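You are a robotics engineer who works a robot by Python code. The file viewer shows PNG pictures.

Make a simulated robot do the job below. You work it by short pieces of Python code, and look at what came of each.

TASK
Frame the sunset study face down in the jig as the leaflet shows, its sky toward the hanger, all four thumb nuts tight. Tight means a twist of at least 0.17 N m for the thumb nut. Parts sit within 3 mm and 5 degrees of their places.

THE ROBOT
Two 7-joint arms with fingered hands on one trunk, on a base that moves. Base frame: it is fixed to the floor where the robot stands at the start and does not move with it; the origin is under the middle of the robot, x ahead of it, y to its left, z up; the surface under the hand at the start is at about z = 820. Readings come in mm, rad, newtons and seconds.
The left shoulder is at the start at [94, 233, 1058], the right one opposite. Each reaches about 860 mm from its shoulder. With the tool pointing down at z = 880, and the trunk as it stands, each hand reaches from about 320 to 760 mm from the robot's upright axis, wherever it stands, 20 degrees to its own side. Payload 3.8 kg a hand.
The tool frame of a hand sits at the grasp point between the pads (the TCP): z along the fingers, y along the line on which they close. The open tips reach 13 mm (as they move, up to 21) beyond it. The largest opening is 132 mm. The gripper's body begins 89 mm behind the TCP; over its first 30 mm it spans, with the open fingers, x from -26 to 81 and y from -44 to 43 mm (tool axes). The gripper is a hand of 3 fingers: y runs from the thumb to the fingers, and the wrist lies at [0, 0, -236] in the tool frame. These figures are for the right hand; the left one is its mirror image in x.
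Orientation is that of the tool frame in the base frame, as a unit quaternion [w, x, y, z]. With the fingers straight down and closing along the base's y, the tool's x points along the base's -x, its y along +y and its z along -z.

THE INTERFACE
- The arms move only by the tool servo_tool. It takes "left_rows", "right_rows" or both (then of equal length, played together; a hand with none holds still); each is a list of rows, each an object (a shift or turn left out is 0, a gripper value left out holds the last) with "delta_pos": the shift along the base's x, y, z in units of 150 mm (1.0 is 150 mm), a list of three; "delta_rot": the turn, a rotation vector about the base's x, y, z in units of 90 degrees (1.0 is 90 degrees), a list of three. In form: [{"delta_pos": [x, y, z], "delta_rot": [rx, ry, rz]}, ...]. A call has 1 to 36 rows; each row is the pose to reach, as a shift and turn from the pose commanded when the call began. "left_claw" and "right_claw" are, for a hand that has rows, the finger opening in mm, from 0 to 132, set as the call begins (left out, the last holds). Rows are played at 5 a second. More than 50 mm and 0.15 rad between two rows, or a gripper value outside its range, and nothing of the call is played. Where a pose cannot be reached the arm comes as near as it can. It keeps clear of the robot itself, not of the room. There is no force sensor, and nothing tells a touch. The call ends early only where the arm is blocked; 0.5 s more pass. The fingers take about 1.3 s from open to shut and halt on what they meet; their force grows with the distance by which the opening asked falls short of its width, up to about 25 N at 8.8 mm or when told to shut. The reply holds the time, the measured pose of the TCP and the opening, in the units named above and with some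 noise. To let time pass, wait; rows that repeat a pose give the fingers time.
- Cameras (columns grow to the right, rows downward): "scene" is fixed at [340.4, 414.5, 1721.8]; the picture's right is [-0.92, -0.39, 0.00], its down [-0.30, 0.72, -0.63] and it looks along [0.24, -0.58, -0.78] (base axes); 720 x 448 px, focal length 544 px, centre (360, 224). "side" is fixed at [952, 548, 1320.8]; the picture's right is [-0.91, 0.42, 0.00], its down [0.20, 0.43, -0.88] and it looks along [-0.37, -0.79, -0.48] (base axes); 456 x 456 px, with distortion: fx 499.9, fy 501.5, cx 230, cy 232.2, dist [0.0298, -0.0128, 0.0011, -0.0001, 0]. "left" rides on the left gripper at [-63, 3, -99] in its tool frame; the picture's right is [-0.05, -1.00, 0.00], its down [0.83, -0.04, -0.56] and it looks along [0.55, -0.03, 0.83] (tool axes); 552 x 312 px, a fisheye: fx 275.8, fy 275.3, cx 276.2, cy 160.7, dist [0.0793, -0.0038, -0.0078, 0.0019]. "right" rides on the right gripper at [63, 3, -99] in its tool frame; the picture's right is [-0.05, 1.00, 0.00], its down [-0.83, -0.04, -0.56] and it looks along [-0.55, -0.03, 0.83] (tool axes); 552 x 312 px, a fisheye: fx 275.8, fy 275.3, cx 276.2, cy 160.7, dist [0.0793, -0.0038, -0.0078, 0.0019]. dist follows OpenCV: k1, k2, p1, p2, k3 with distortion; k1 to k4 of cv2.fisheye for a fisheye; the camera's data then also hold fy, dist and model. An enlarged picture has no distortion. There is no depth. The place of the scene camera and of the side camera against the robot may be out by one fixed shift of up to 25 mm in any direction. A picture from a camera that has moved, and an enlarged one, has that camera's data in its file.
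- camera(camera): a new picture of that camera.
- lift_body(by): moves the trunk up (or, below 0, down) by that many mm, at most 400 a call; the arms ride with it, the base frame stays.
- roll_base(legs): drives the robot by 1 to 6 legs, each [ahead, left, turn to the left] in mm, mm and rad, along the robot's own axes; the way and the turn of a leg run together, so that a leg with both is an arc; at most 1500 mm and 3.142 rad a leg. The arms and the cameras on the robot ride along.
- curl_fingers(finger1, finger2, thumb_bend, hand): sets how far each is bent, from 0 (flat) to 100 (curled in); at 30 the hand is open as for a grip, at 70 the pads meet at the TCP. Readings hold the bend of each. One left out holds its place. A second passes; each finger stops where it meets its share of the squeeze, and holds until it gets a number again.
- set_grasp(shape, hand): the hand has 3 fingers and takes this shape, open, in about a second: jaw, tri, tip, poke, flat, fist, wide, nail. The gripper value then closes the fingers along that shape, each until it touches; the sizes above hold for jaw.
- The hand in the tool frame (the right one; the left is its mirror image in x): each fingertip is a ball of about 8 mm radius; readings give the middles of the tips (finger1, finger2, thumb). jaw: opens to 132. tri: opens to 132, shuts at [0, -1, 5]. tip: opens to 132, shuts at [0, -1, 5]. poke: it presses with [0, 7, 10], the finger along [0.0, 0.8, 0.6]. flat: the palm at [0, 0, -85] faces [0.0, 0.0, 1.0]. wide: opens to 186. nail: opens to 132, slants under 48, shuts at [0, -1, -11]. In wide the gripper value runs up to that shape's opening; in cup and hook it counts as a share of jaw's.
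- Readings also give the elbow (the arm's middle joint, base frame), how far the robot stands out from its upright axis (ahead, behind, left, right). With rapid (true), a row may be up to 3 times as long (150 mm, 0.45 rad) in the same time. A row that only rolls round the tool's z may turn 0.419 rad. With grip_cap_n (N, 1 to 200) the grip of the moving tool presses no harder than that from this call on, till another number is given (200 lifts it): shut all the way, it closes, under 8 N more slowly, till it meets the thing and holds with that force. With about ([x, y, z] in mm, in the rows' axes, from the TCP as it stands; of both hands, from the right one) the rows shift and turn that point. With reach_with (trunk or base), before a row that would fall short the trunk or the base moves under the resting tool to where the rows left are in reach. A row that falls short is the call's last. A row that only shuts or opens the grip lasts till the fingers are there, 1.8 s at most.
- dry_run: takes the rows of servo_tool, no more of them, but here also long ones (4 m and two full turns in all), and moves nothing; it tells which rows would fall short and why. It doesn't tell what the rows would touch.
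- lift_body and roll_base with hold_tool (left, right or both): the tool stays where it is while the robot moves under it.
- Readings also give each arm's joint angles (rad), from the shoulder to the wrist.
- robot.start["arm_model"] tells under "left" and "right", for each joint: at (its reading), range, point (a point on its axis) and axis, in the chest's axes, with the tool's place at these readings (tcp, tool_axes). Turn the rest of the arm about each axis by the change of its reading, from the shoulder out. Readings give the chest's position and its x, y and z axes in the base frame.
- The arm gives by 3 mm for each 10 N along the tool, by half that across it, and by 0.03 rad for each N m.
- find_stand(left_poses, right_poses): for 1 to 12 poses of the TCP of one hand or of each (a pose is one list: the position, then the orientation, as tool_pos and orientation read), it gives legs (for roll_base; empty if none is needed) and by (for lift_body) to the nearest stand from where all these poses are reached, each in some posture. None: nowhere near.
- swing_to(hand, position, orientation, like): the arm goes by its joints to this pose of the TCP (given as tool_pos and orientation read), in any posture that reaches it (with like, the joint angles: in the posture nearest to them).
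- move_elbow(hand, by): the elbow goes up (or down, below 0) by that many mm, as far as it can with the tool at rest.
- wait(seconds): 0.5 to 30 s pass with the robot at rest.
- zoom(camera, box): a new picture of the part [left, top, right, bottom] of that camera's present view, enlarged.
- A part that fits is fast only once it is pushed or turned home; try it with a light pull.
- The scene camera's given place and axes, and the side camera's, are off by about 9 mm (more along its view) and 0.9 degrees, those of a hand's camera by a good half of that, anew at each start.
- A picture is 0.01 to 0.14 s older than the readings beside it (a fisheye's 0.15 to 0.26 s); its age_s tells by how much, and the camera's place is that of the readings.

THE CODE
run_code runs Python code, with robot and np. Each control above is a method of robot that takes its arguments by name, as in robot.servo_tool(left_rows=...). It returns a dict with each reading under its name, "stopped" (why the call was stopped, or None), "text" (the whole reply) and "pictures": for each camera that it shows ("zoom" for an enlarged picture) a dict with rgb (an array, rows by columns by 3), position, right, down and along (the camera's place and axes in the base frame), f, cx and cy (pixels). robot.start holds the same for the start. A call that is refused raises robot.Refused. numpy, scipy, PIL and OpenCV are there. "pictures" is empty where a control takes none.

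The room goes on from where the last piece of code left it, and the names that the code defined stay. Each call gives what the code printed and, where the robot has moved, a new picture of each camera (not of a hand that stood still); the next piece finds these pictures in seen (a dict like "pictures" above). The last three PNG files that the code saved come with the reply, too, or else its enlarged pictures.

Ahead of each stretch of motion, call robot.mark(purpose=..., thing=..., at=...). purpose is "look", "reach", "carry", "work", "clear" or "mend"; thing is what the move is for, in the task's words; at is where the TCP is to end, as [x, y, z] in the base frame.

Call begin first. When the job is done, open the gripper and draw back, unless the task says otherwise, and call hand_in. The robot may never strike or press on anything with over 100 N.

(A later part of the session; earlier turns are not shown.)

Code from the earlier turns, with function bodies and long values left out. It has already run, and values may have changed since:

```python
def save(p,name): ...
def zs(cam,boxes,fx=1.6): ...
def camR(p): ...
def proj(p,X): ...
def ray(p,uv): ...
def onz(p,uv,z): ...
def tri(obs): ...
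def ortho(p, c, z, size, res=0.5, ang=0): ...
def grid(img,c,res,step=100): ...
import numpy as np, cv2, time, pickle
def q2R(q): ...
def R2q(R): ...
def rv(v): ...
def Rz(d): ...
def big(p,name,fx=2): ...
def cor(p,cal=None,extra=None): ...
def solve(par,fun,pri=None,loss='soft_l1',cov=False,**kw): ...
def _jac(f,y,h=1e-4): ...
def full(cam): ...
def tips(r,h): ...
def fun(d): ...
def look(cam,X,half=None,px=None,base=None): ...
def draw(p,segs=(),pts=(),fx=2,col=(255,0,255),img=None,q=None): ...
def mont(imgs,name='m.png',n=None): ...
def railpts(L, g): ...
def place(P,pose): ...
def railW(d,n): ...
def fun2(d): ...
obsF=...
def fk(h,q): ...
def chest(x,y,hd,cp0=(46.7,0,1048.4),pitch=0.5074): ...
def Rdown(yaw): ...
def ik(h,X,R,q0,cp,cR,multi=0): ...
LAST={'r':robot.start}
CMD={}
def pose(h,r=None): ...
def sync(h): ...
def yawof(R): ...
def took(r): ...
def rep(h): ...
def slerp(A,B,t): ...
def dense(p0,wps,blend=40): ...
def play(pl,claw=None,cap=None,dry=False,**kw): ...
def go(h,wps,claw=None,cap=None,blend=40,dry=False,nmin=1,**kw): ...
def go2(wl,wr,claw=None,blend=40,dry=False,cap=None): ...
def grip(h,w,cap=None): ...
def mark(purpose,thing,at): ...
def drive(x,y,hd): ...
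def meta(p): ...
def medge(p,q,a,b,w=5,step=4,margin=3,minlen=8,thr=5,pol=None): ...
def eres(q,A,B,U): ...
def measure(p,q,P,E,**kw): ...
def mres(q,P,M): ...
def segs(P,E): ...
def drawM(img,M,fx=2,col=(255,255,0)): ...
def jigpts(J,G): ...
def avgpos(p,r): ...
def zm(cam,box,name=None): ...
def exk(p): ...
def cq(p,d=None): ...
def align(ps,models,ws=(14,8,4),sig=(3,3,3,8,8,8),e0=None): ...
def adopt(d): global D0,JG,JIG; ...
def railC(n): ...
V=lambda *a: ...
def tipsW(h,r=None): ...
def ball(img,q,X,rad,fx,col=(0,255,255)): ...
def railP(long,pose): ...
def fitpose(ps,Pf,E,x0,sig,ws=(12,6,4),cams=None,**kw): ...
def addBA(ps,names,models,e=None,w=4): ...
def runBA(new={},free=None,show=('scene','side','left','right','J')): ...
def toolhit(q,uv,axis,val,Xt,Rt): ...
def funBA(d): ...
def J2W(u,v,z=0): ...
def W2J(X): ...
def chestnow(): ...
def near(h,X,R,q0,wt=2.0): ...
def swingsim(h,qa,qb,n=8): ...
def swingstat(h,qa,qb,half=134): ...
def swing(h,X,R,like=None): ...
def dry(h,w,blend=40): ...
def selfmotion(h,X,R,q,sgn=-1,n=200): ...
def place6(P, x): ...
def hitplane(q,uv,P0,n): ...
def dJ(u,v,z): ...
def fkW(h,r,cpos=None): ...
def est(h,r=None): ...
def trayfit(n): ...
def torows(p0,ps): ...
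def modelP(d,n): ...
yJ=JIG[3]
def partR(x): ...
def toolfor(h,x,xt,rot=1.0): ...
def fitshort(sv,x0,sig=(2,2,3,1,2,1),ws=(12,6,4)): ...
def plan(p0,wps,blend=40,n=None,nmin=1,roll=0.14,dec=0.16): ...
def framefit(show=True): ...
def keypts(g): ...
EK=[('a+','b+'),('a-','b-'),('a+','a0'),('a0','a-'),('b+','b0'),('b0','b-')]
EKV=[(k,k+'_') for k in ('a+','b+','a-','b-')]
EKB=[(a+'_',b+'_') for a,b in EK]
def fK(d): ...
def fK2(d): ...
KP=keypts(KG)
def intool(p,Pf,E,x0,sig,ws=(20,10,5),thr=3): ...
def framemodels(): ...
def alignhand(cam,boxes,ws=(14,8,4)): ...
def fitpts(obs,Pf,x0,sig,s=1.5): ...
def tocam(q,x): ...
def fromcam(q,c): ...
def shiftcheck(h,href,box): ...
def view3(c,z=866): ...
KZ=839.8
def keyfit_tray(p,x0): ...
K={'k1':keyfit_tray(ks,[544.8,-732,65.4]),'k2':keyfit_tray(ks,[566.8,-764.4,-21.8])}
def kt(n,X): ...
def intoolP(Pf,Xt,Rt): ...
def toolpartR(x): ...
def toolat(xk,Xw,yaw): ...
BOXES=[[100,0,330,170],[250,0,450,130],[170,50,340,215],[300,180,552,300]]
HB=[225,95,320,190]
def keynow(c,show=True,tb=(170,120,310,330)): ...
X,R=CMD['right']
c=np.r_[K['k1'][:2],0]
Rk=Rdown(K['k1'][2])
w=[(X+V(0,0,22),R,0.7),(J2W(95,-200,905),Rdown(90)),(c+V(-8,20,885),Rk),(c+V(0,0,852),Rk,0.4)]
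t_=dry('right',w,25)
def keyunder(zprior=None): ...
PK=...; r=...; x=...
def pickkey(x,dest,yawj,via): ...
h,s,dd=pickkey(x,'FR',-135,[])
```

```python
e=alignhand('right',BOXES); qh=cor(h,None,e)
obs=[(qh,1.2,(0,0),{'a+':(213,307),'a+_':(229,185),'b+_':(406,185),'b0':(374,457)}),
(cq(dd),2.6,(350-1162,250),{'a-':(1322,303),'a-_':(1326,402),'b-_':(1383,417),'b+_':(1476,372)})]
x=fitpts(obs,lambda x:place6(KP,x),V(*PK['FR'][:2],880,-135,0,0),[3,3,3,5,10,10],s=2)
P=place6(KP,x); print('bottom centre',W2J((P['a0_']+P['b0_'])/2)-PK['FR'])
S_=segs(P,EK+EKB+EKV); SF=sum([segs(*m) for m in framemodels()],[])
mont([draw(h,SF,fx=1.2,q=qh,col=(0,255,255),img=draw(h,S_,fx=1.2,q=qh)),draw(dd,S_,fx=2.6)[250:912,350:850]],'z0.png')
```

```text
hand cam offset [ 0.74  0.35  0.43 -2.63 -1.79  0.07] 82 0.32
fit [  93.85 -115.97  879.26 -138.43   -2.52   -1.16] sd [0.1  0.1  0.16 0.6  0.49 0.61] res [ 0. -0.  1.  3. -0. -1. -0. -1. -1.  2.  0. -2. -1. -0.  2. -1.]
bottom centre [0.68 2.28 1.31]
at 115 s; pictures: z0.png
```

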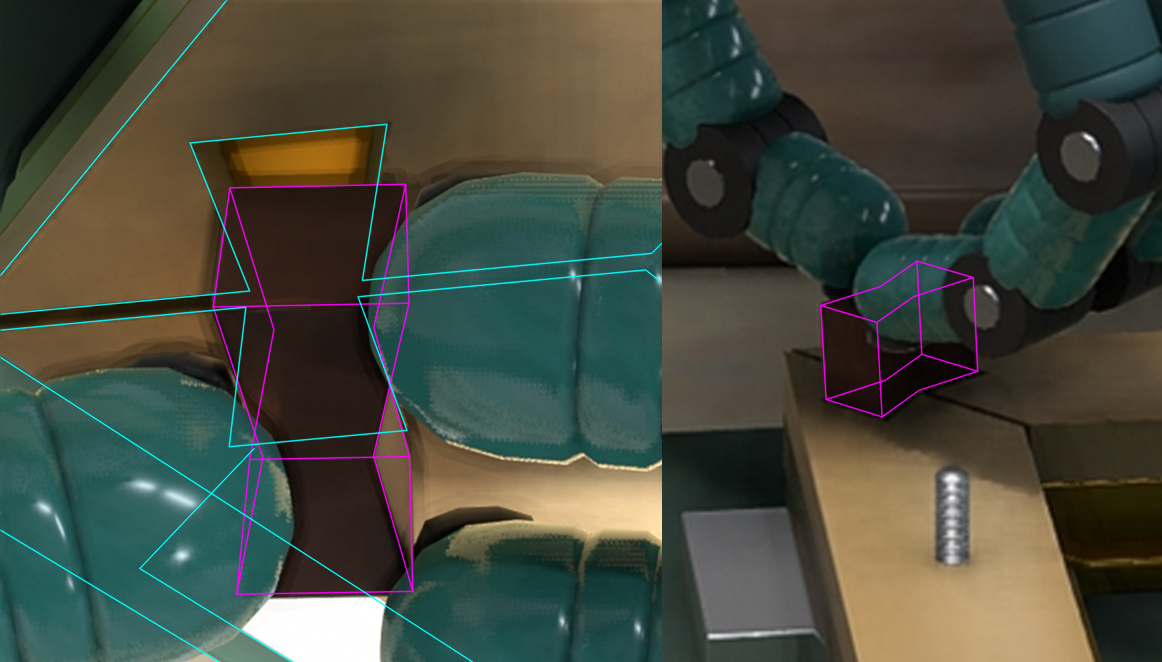

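```python
KC=tocam(qh,x); href=h
b=toolfor('right',x,[*PK['FR'][:2],879.0,-135,0,0])
r=go('right',[b+(0.1,)],nmin=3)
x=keynow('FR',tb=(160,140,310,330))
```

```text
hand cam offset [ 0.23 -0.3   0.66 -4.66 -4.13  6.23] 72 0.36
key [  93.38 -119.94  879.9  -135.25   -0.19   -0.25] bottom-pocket [ 0.8  -2.    1.94] slip px (-4, -14, 0.61) [[11.5, 8.4, -11.0], [-12.5, 9.2, -11.7], [-0.7, -13.0, -11.3]]
at 117 s; pictures: scene, right, side, z0.png
```

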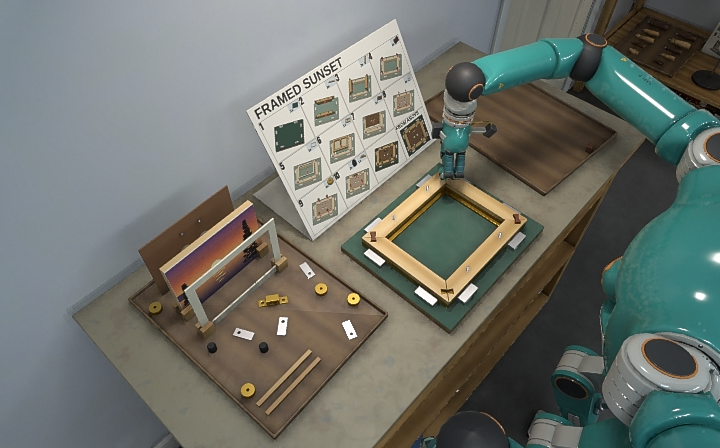

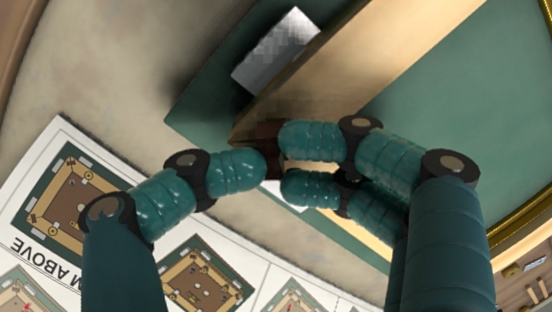

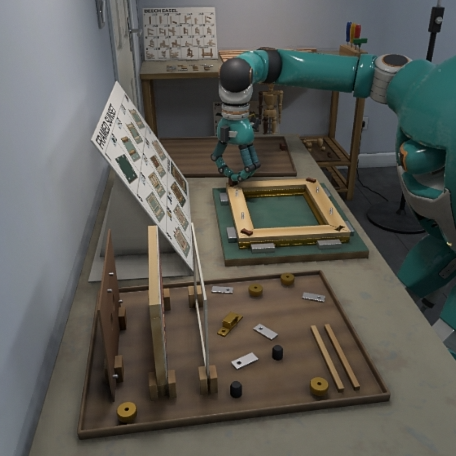

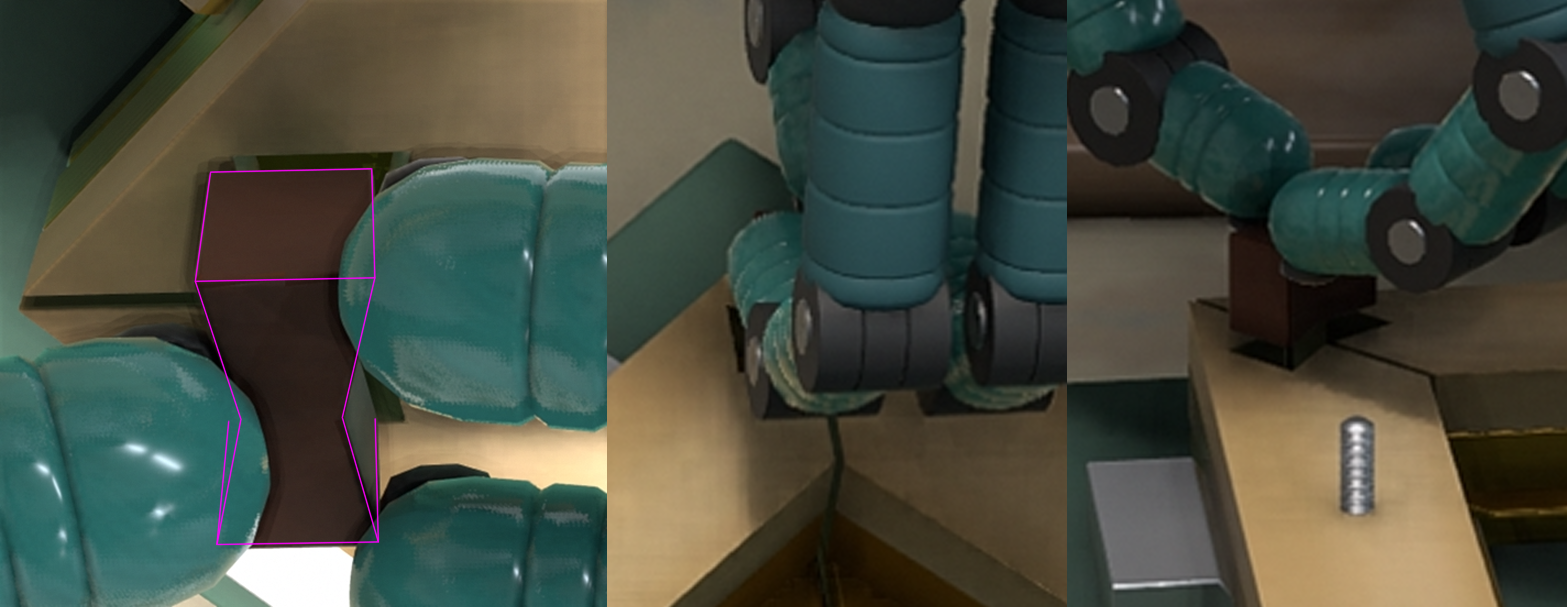

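```python
print(W2J(CMD['right'][0]),W2J(fkW('right',LAST['r'])[0]),W2J(est('right')[0]),LAST['r']['right_joint angles'])
r=took(robot.wait(seconds=1.0))
print(W2J(fkW('right',r)[0]),W2J(est('right')[0]),r['right_joint angles'])
x=keynow('FR',tb=(160,140,310,330))
```

```text
[  89.72 -118.55  877.7 ] [  91.08 -119.76  877.14] [  90.43 -118.96  876.52] [1.953, 1.019, -1.162, 1.66, -1.508, 1.672, 2.035]
[  90.72 -119.58  877.14] [  89.98 -118.82  876.51] [1.953, 1.019, -1.162, 1.66, -1.506, 1.672, 2.035]
hand cam offset [-0.18 -0.14  0.58 -3.83  0.39 -0.51] 70 0.2
key [  93.27 -119.68  879.8  -134.81   -0.23   -0.36] bottom-pocket [ 0.67 -1.76  1.84] slip px (-4, -14, 0.6) [[11.5, 8.4, -11.0], [-12.5, 9.2, -11.7], [-0.7, -13.0, -11.3]]
at 118 s; pictures: scene, side, z0.png
```

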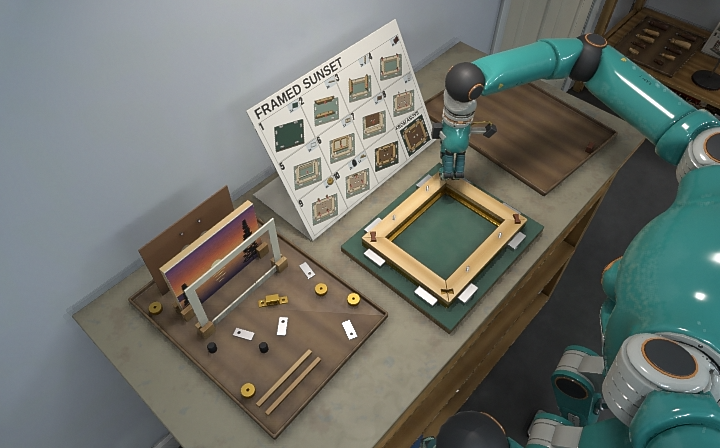

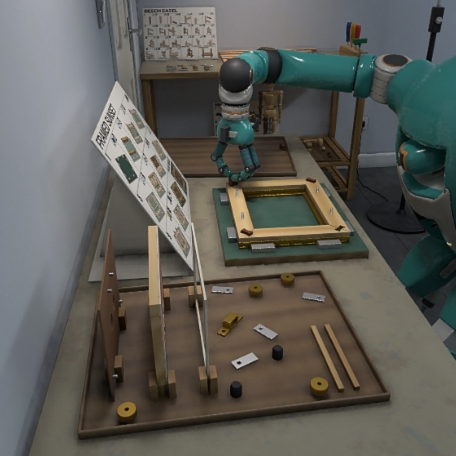

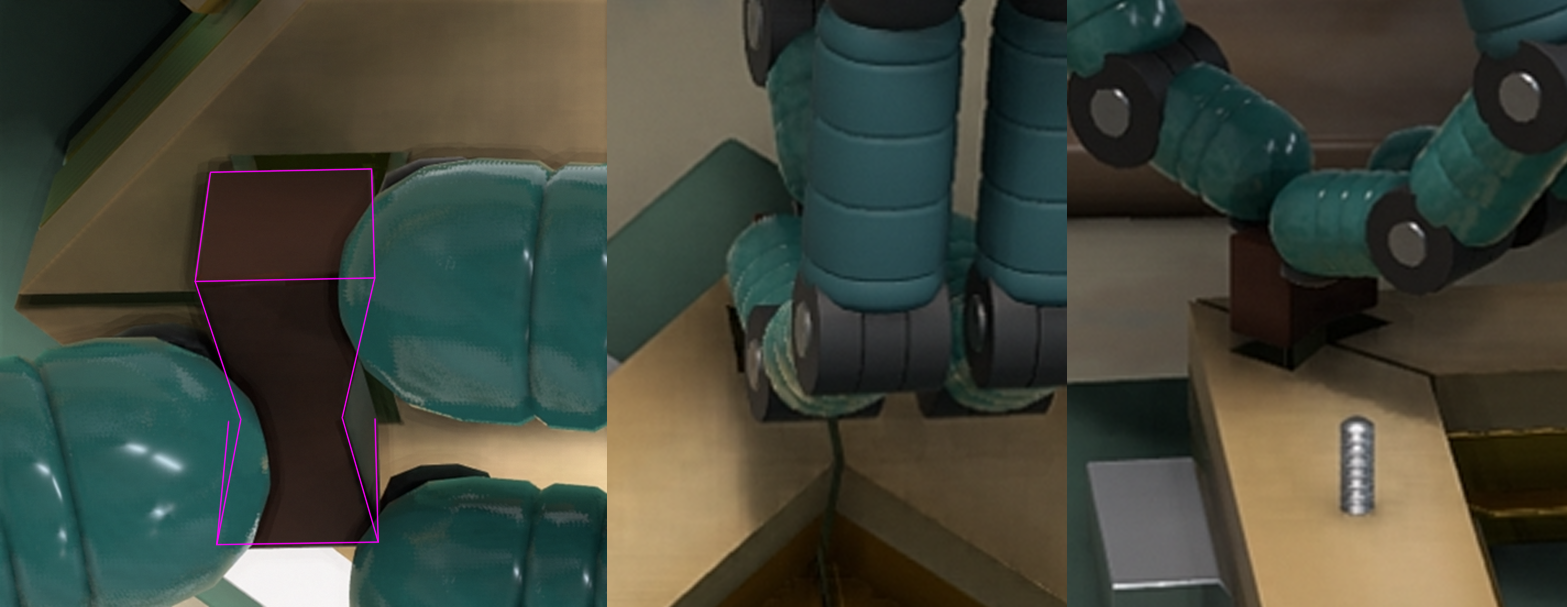

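```python
def feel(h,X,R,gap,ax,r=0.7,pre=(0.8,2.2)):
    "down by gap to touch, then a small sweep along ax while pressing lightly"
    ps=[(X+V(0,0,-0.3*gap),R),(X+V(0,0,-gap),R)]; ax=np.array(ax); ay=np.cross([0,0,1],ax)
    for k,(a,b) in enumerate(((0.3,0),(1,0.3),(0,0.5),(-1,0),(-0.3,-0.5),(0,0))):
        ps.append((X+r*(a*ax+b*ay)+V(0,0,-gap-pre[0]-(pre[1]-pre[0])*k/5),R))
    return play({h:ps})
X,R=CMD['right']; mark('work','corner key',X+V(0,0,-8))
r=feel('right',X+dJ(-0.4,1.05,0),R,1.8,R[:,1]*V(1,1,0))
x=keynow('FR',tb=(160,140,310,330))
```

```text
hand cam offset [-0.09 -1.28  1.37 -5.21 -0.13 -2.55] 78 0.3
key [  92.49 -118.55  876.15 -134.79   -0.24   -0.28] bottom-pocket [-0.1  -0.61 -1.81] slip px (1, -1, 0.71) [[11.5, 8.4, -11.0], [-12.5, 9.2, -11.7], [-0.7, -13.0, -11.3]]
at 119 s; pictures: scene, right, side, z0.png
```

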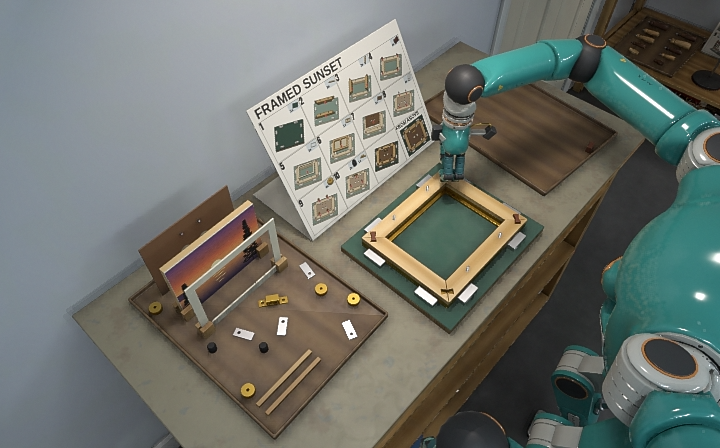

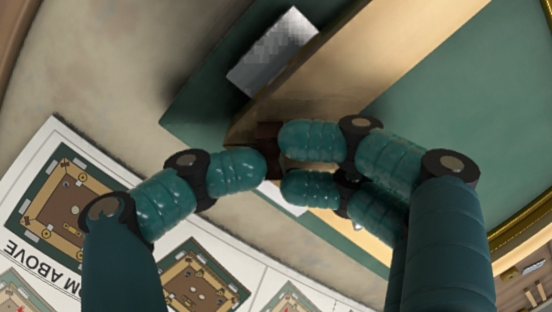

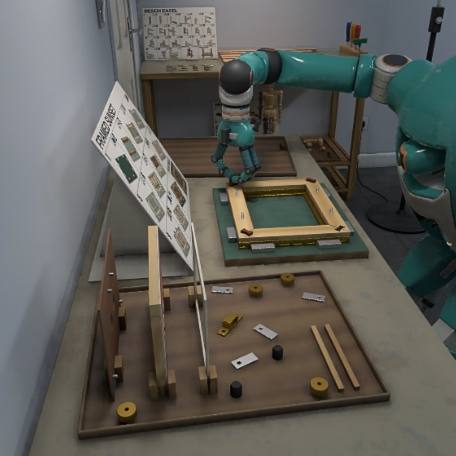

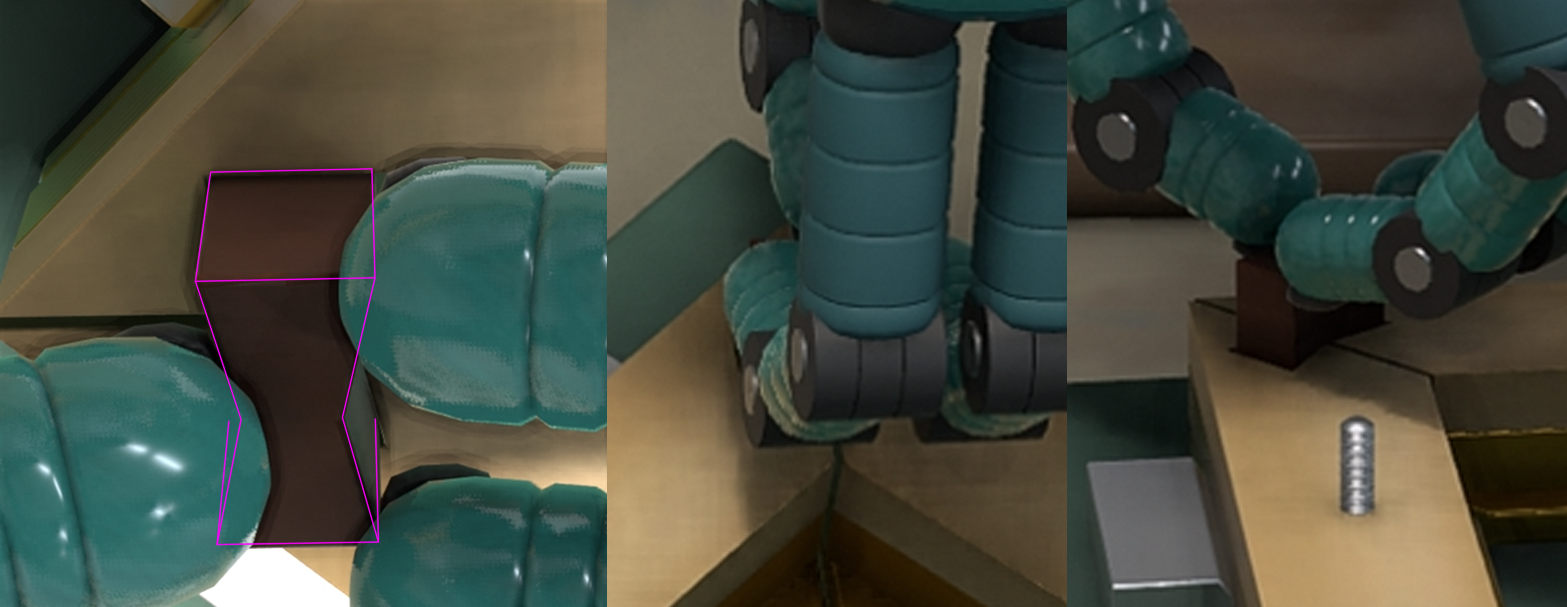

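```python
X,R=CMD['right']
r=go('right',[(X+dJ(0.05,0.3,-5.5),R,0.05)])
X,R=CMD['right']; mark('clear','corner key',X+V(0,0,8))
r=play({'right':[(X,R),(X,R),(X+V(0,0,2),R),(X+V(0,0,6),R),(X+V(0,0,8),R)]},{'right':22}); print(r['right_grip_width'])
h,s,dd=view3(PK['FR'])
X,R=CMD['right']; c=np.r_[K['k4'][:2],0]; Rk=Rdown(K['k4'][2]+180)
w=[(X+V(0,0,22),R,0.7),(c+V(15,12,888),Rk),(c+V(0,0,852),Rk,0.4)]
T=J2W(*PK['NL'][:2],878); Rt_=Rdown(yJ+45)
for via in ([],[(J2W(-40,-250,905),Rdown(60))],[(J2W(0,-300,905),Rdown(60))]):
    print(dry('right',w+[(c+V(0,0,835),Rk),(c+V(0,0,895),Rk)]+via+[(T+V(0,0,32),Rt_),(T,Rt_)],25))
```

```text
19.8
every row is in reach
every row is in reach
every row is in reach
at 123 s; pictures: scene, right, side, z0.png
```

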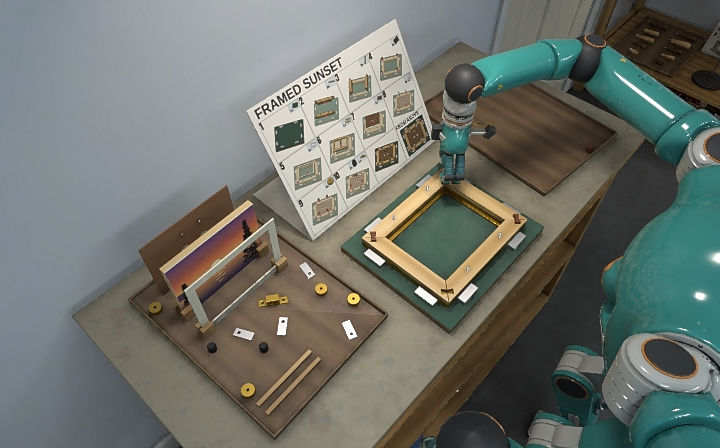

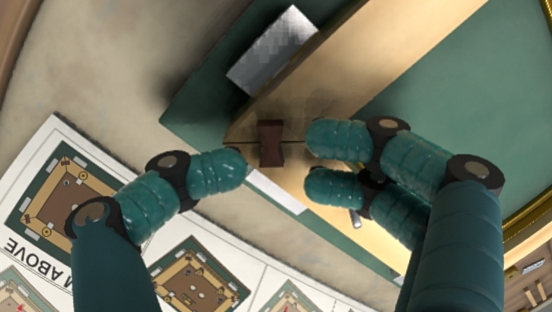

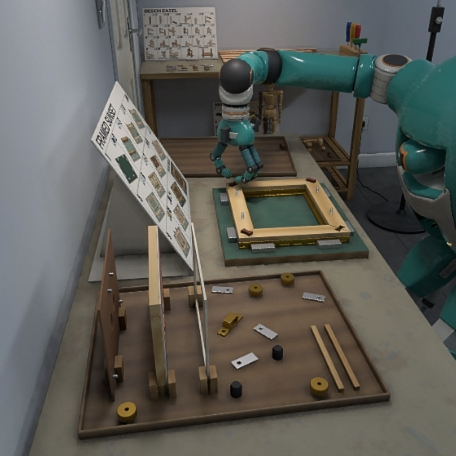

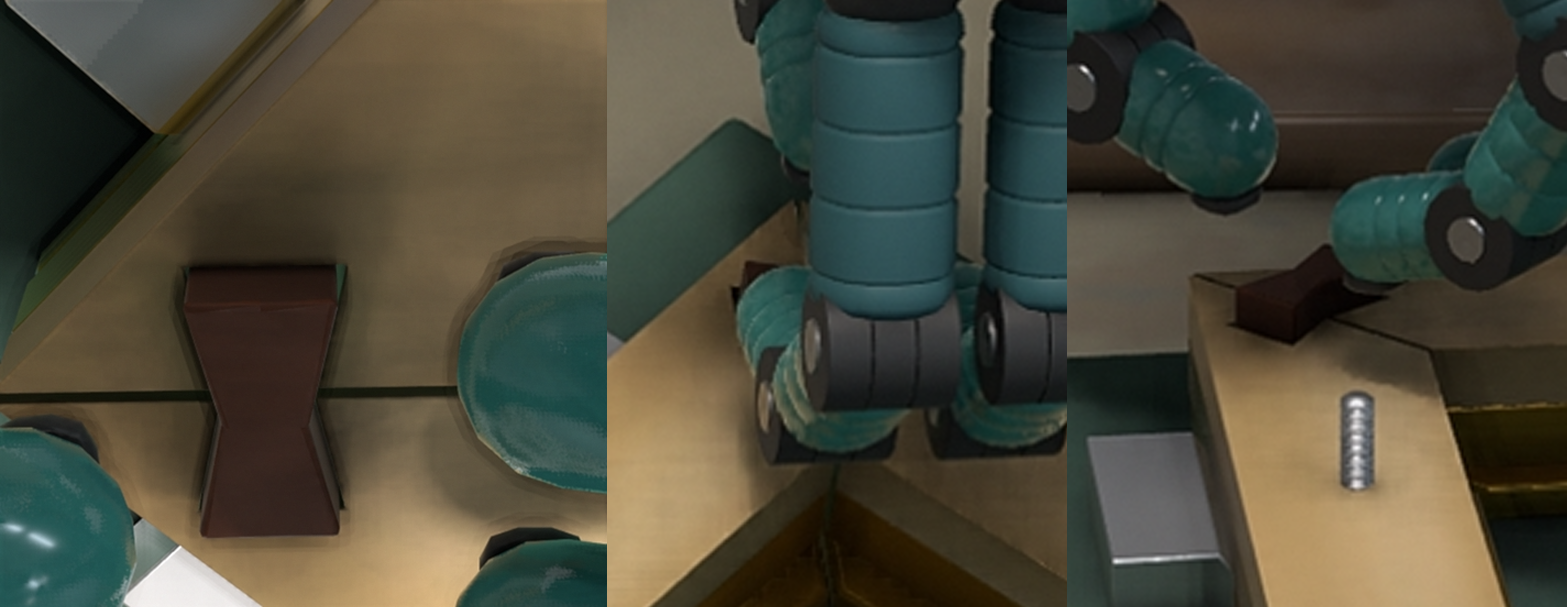

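```python
mark('reach','corner key',c+V(0,0,835)); r=go('right',w,blend=25); rep('right')
FX,PK=framefit(False)
def keyunder(x0=(0,0)):
    h=zm('right',[235,85,320,185]); zt=h['tool'][0][2]-KZ; print('top at tool z',zt)
    x,P,q=intool(h,KP,EK,[x0[0],x0[1],zt,0,0,0],[3,3,.7,2,.3,.3],ws=(24,16,10,5),thr=2); save(draw(h,segs(P,EK),q=q,fx=1),'z0.png'); return x
x=keyunder()
```

```text
right t 125.8 pos [ 209.9 -668.1  849.8] err [ 1.35 -0.66 -2.2 ] rot err mrad [ 1. -4.  2.] yaw 79.8 w 19.9 
   tips [[11.7, 19.2, -10.5], [-11.8, 19.0, -10.7], [0.2, -20.9, -11.9]] q [1.564, 2.334, -1.264, 2.377, -1.278, 1.194, 0.475] chest [19.1, -205.9, 1048.0]
F [109.58  -0.07 862.77  89.96] 16
N [-109.59   -0.24  862.71  -90.01] 19
R [  -1.58 -134.77  862.67   -0.26] 15
L [  0.55 134.67 862.8  179.95] 18
FL [ 93.17 117.85 862.79] offset along mitre -0.33 gap 0.49
FR [  92.06 -118.21  862.72] offset along mitre 0.64 gap 2.17
NL [-92.58 117.84 862.76] offset along mitre 0.10 gap 1.43
NR [ -93.63 -117.89  862.69] offset along mitre -0.69 gap -0.60
top at tool z 10.16231290814926
fit [ 1.56  1.33 10.27 -0.45 -0.01 -0.  ] sd [0.38 0.04 0.58 0.24 0.29 0.3 ] n [6] med 1.18
at 126 s; pictures: scene, right, side, z0.png
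```

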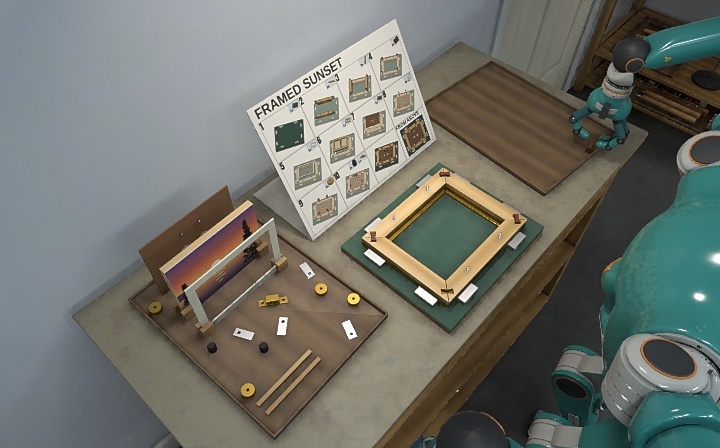

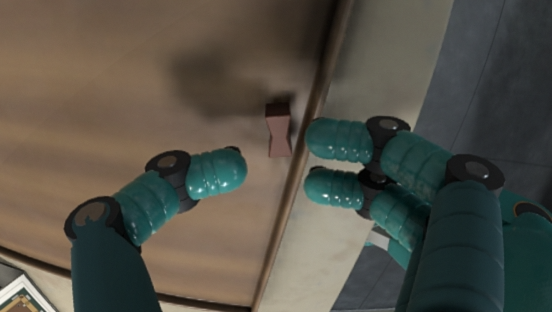

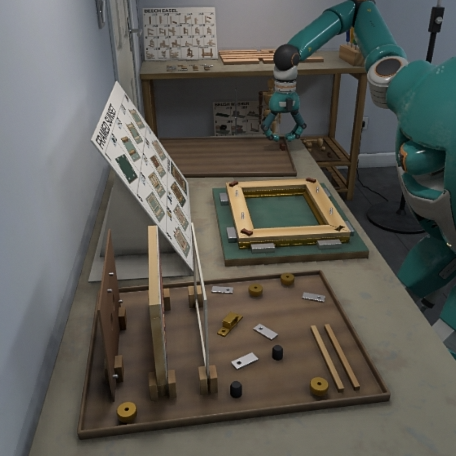

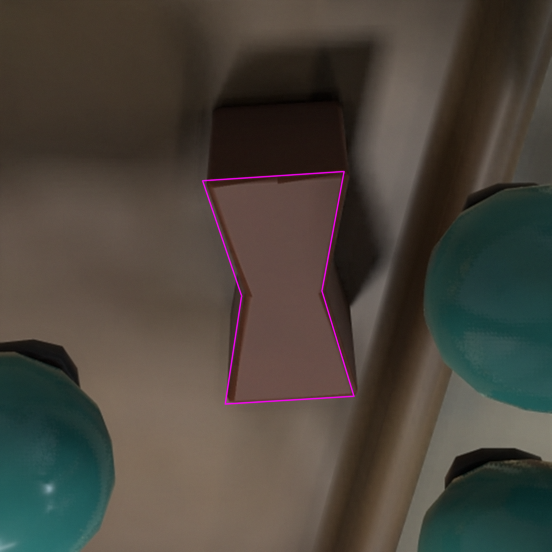

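```python
FX['R']=V(-0.66,-134.62,862.74,-0.04)
def pickkey(x,dest,yawj,via):
    X,R=CMD['right']; g=X+R@V(x[0]*.8,x[1]*.8+1.5,x[2]+5.0+1.2)
    mark('reach','corner key',g)
    r=go('right',[(g,R,0.15)]); x1=keyunder((0,-1.5))
    if not -6.2<x1[2]<-4.0:
        X,R=CMD['right']; go('right',[(X+R@V(0,0,x1[2]+5),R,0.1)])
    r=grip('right',0,cap=6); print(r['right_grip_width'],r['right_fingertips'])
    X,R=CMD['right']; T,Rt_=toolat(V(0,-2,-5,0,0,0),J2W(*PK[dest][:2],884),yJ+yawj)
    w=[(X+V(0,0,65),R,0.5)]+via+[(T+V(0,0,28),Rt_),(T,Rt_,0.4)]
    t_=dry('right',w,25); print(t_,yawof(Rt_))
    if 'short' not in t_ and r['right_grip_width']>2:
        mark('carry','corner key',T); r=go('right',w,blend=25); rep('right')
        c=J2W(*PK[dest][:2],870)
        h=zm('right',HB); s=look('scene',c,px=37); dd=look('side',c,px=38)
        mont([draw(h,fx=1.2),draw(s,fx=2.6)[250:912,700:1200],draw(dd,fx=2.6)[250:912,350:850]],'z0.png'); return h,s,dd
h,s,dd=pickkey(x,'NL',-135,[(J2W(-40,-250,908),Rdown(60))])
```

```text
top at tool z -5.99971801623542
fit [-0.34 -2.57 -5.69 -0.3  -0.   -0.02] sd [0.31 0.03 0.42 0.21 0.28 0.29] n [6] med 1.85
4.7 [[11.6, 9.9, -11.7], [-11.9, 9.8, -10.6], [0.2, -13.2, -11.9]]
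every row is in reach 25.345478416920383
right t 132.9 pos [ 399.  -128.6  879.6] err [-0.31 -1.3   0.6 ] rot err mrad [2. 0. 5.] yaw 25.7 w 3.4 
   tips [[12.3, 8.9, -11.2], [-11.5, 8.5, -11.1], [-0.3, -11.3, -10.7]] q [2.161, 0.347, -1.232, 1.529, -1.496, 1.651, 2.635] chest [18.6, -207.0, 1052.1]
at 133 s; pictures: scene, right, side, z0.png
```

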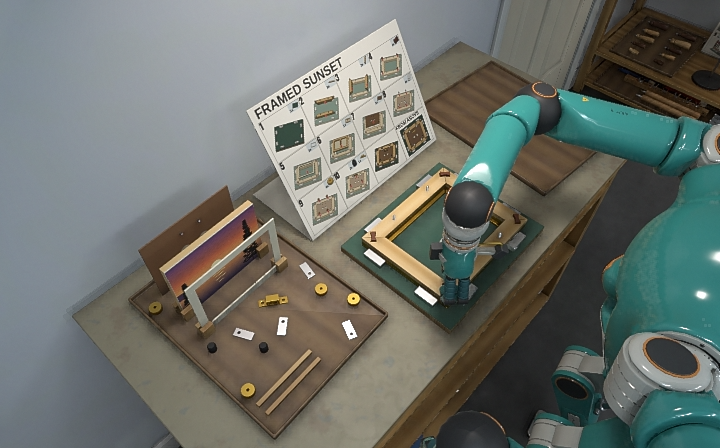

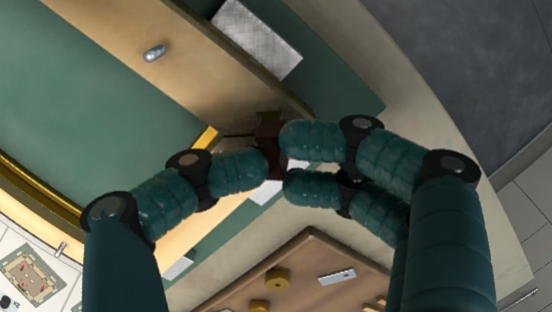

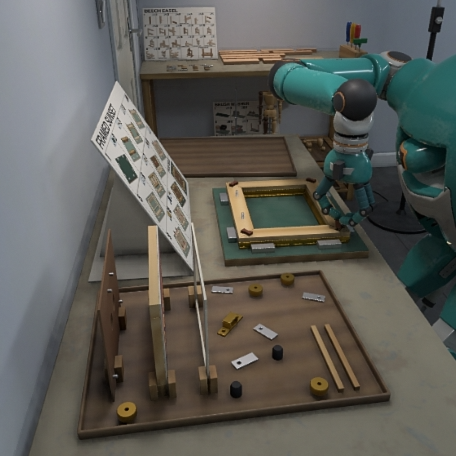

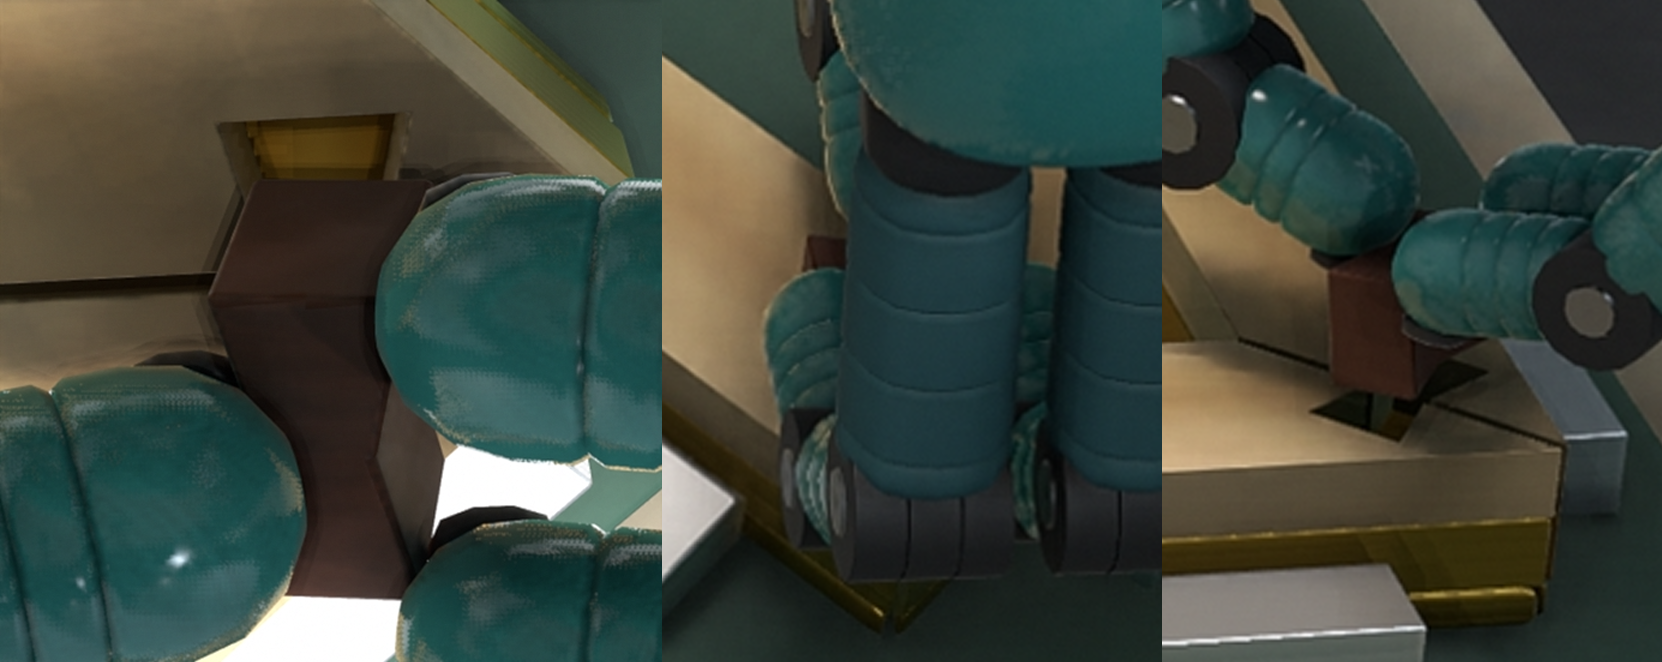

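```python
e=alignhand('right',BOXES,ws=(20,12,6,4)); qh=cor(h,None,e)
obs=[(qh,1.2,(0,0),{'a+':(209,294),'a+_':(256,181),'b+_':(428,181),'b0':(373,458),'b-_':(444,457)}),
(cq(dd),2.6,(350-1162,250),{'a-':(1329,270),'a-_':(1334,384),'b-_':(1412,399),'b+_':(1483,340)})]
x=fitpts(obs,lambda x:place6(KP,x),V(*PK['NL'][:2],884,-135,0,0),[3,3,3,5,10,10],s=2)
P=place6(KP,x); print('bottom centre',W2J((P['a0_']+P['b0_'])/2)-PK['NL'])
S_=segs(P,EK+EKB+EKV); SF=sum([segs(*m) for m in framemodels()],[])
mont([draw(h,SF,fx=1.2,q=qh,col=(0,255,255),img=draw(h,S_,fx=1.2,q=qh)),draw(dd,S_,fx=2.6)[250:912,350:850]],'z0.png')
```

```text
hand cam offset [ 1.57  0.1   1.1   0.96 -1.32 -1.58] 68 0.18
fit [ -91.94  118.36  883.46 -134.76   -7.65    0.23] sd [0.1  0.09 0.14 0.41 0.44 0.52] res [-1.  0. -2.  0.  1.  1.  1. -6. -3.  4.  1.  3. -1.  0.  3.  1. 13. -3.]
bottom centre [-0.75  1.99  5.64]
at 133 s; pictures: z0.png
```

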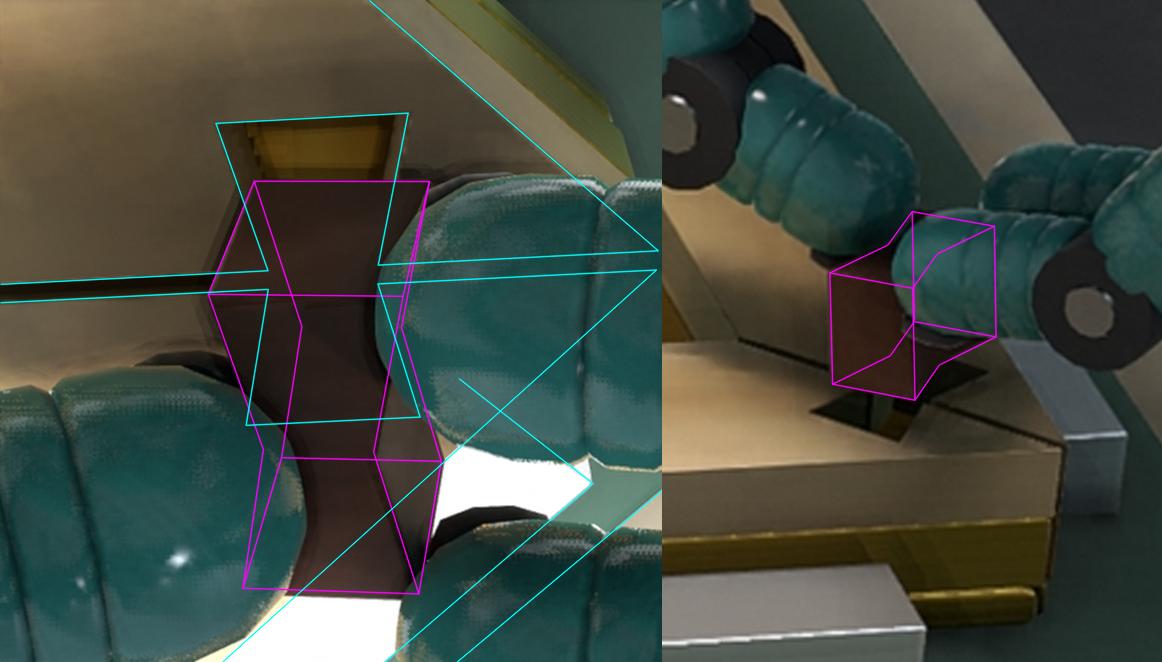

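```python
KC=tocam(qh,x); href=h
b=toolfor('right',x,[*PK['NL'][:2],879.6,-135,0,0])
r=go('right',[b+(0.3,)],nmin=3); print(r['chest position'])
x=keynow('NL',tb=(160,140,310,330))
```

```text
[18.6, -206.9, 1052.1]
hand cam offset [-0.14  0.77  0.48 -0.22  2.75  2.56] 72 0.36
key [ -91.96  117.44  878.65 -135.32    0.02   -0.14] bottom-pocket [ 0.6  -0.43  0.69] slip px (0, 0, 0.85) [[12.3, 8.9, -11.2], [-11.5, 8.5, -11.1], [-0.3, -11.3, -10.7]]
at 134 s; pictures: scene, right, side, z0.png
```

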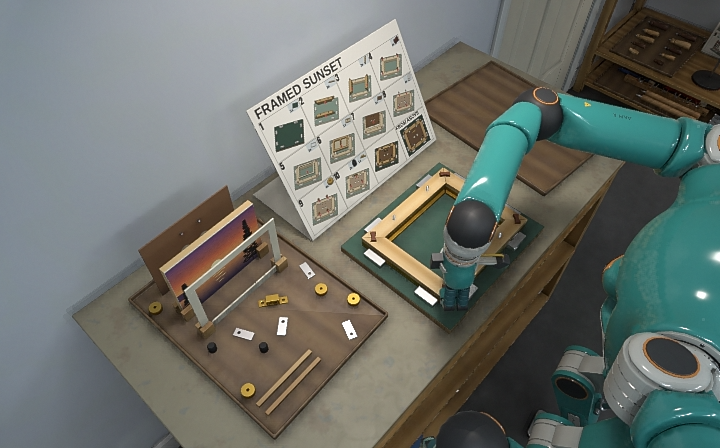

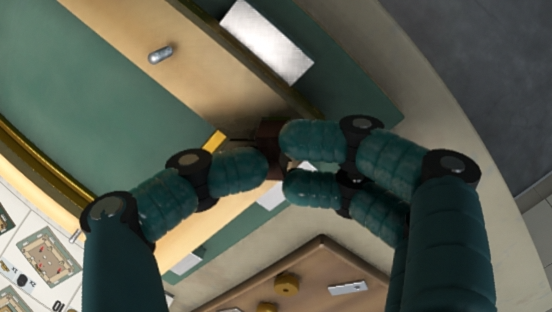

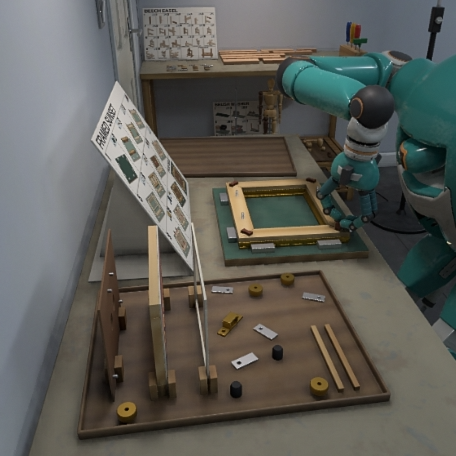

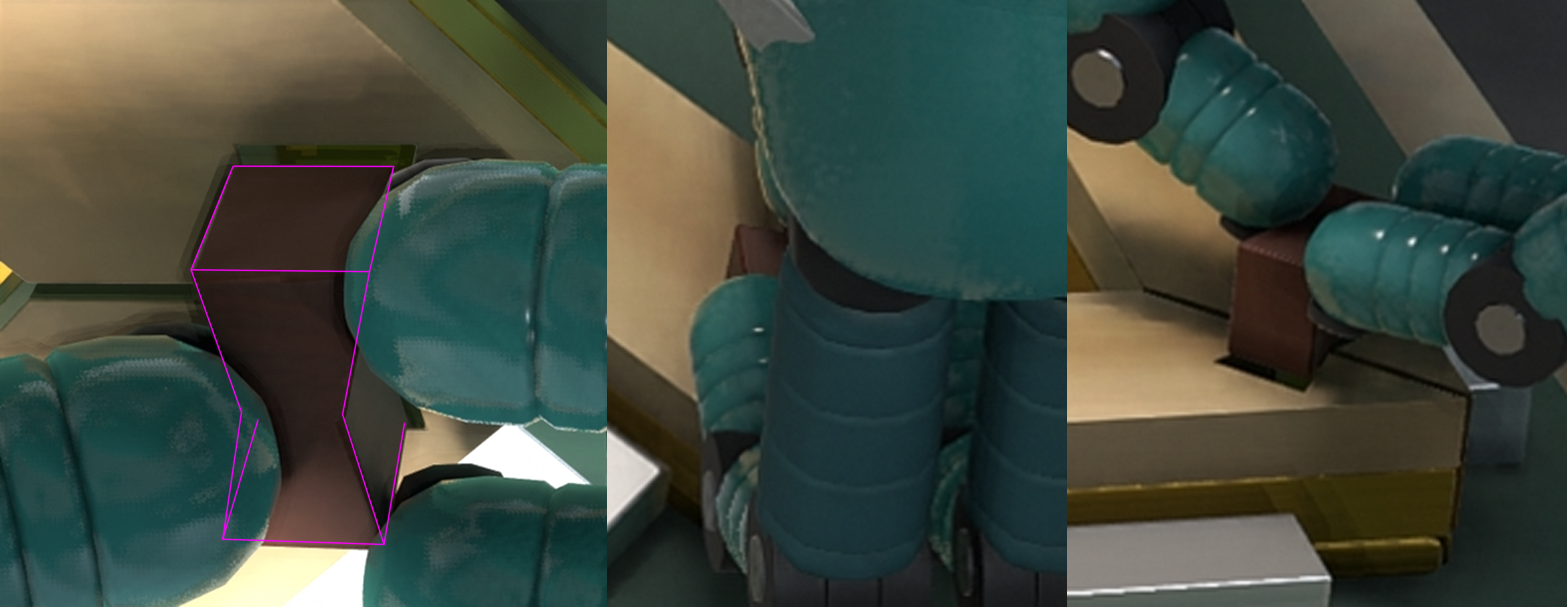

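```python
X,R=CMD['right']; mark('work','corner key',X+V(0,0,-8))
r=feel('right',X+dJ(-0.45,0.3,0),R,0.9,R[:,1]*V(1,1,0))
x=keynow('NL',tb=(160,140,310,330))
if x[2]<876.9:
    X,R=CMD['right']; r=go('right',[(X+dJ(0,0,-4.0),R,0.05)])
    X,R=CMD['right']; mark('clear','corner key',X+V(0,0,8))
    r=play({'right':[(X,R),(X,R),(X+V(0,0,2),R),(X+V(0,0,6),R),(X+V(0,0,9),R)]},{'right':22}); print(r['right_grip_width'])
    h,s,dd=view3(PK['NL'])
```

```text
hand cam offset [ 1.02  0.93  0.77  1.39 -1.57 -1.68] 66 0.32
key [ -92.87  118.24  876.19 -135.29    0.35   -0.2 ] bottom-pocket [-0.27  0.3  -1.77] slip px (-2, 2, 0.79) [[12.3, 8.9, -11.2], [-11.5, 8.5, -11.1], [-0.4, -12.4, -12.4]]
20.6
at 139 s; pictures: scene, right, side, z0.png
```

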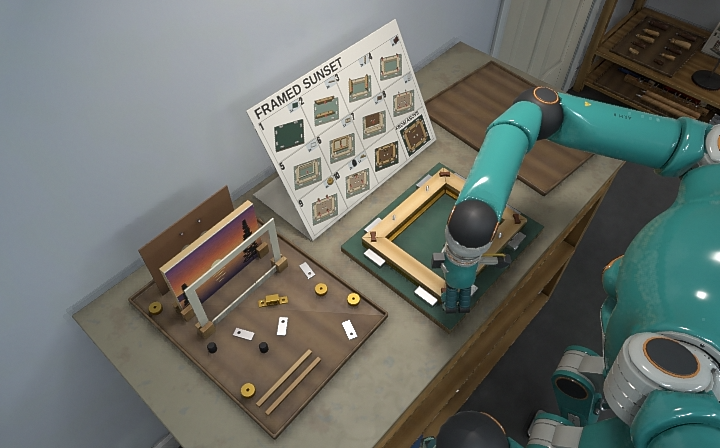

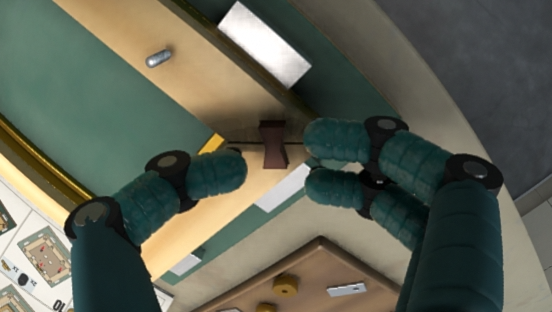

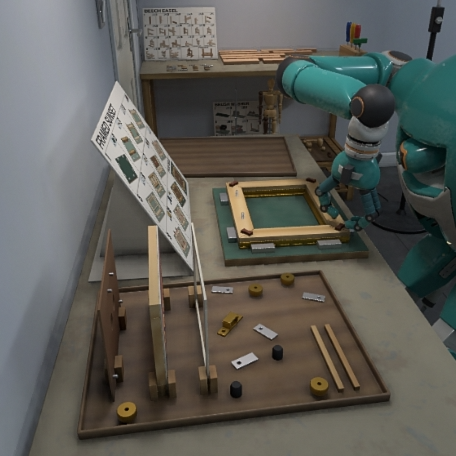

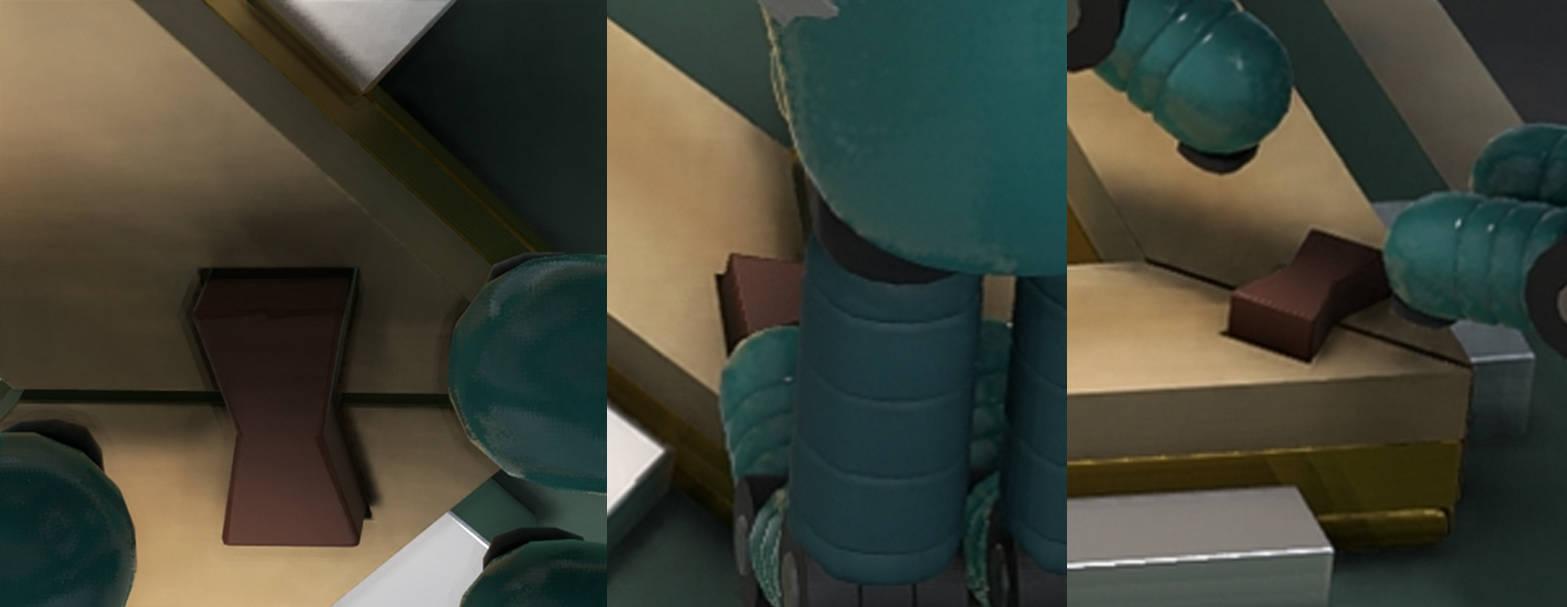

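```python
for k,o in obsF.items():
    X,e=tri([(cor(p),np.array(u)/s) for p,s,u in o]); print(k,X,np.round(e,1))
m1=zm('scene',[178,270,228,345]); m2=zm('scene',[235,208,300,285]); m3=zm('side',[175,215,225,325]); m4=zm('side',[180,300,230,400])
mont([draw(m1,fx=1.7)[:,300:950],draw(m2,fx=1.7)[:,250:1000]],'z0.png'); mont([draw(m3,fx=1.8)[:,200:620],draw(m4,fx=1.8)[:,200:620]],'z1.png')
```

```text
bbLb [907.59  72.2  973.6 ] [0. 0.]
bbLf [905.5   72.86 973.65] [0.1 0.1]
bbRb [ 848.68 -119.09  973.65] [0.3 0.3]
bbRf [ 846.68 -118.52  973.54] [0.2 0.2]
cvLb [850.86  89.64 973.92] [0. 0.]
cvLf [837.49  93.45 973.37] [0.2 0.2]
cvRb [ 791.89 -101.04  974.36] [0.1 0.1]
cvRf [778.79 -97.34 973.83] [0.2 0.2]
mtRb [729.   -81.81 973.94] [0. 0.]
mtRf [726.59 -80.89 974.32] [0.3 0.3]
pinL [876.74  -1.49 944.48] [0.2 0.2]
pinR [865.03 -39.46 944.68] [0.3 0.3]
at 139 s; pictures: z0.png, z1.png
```

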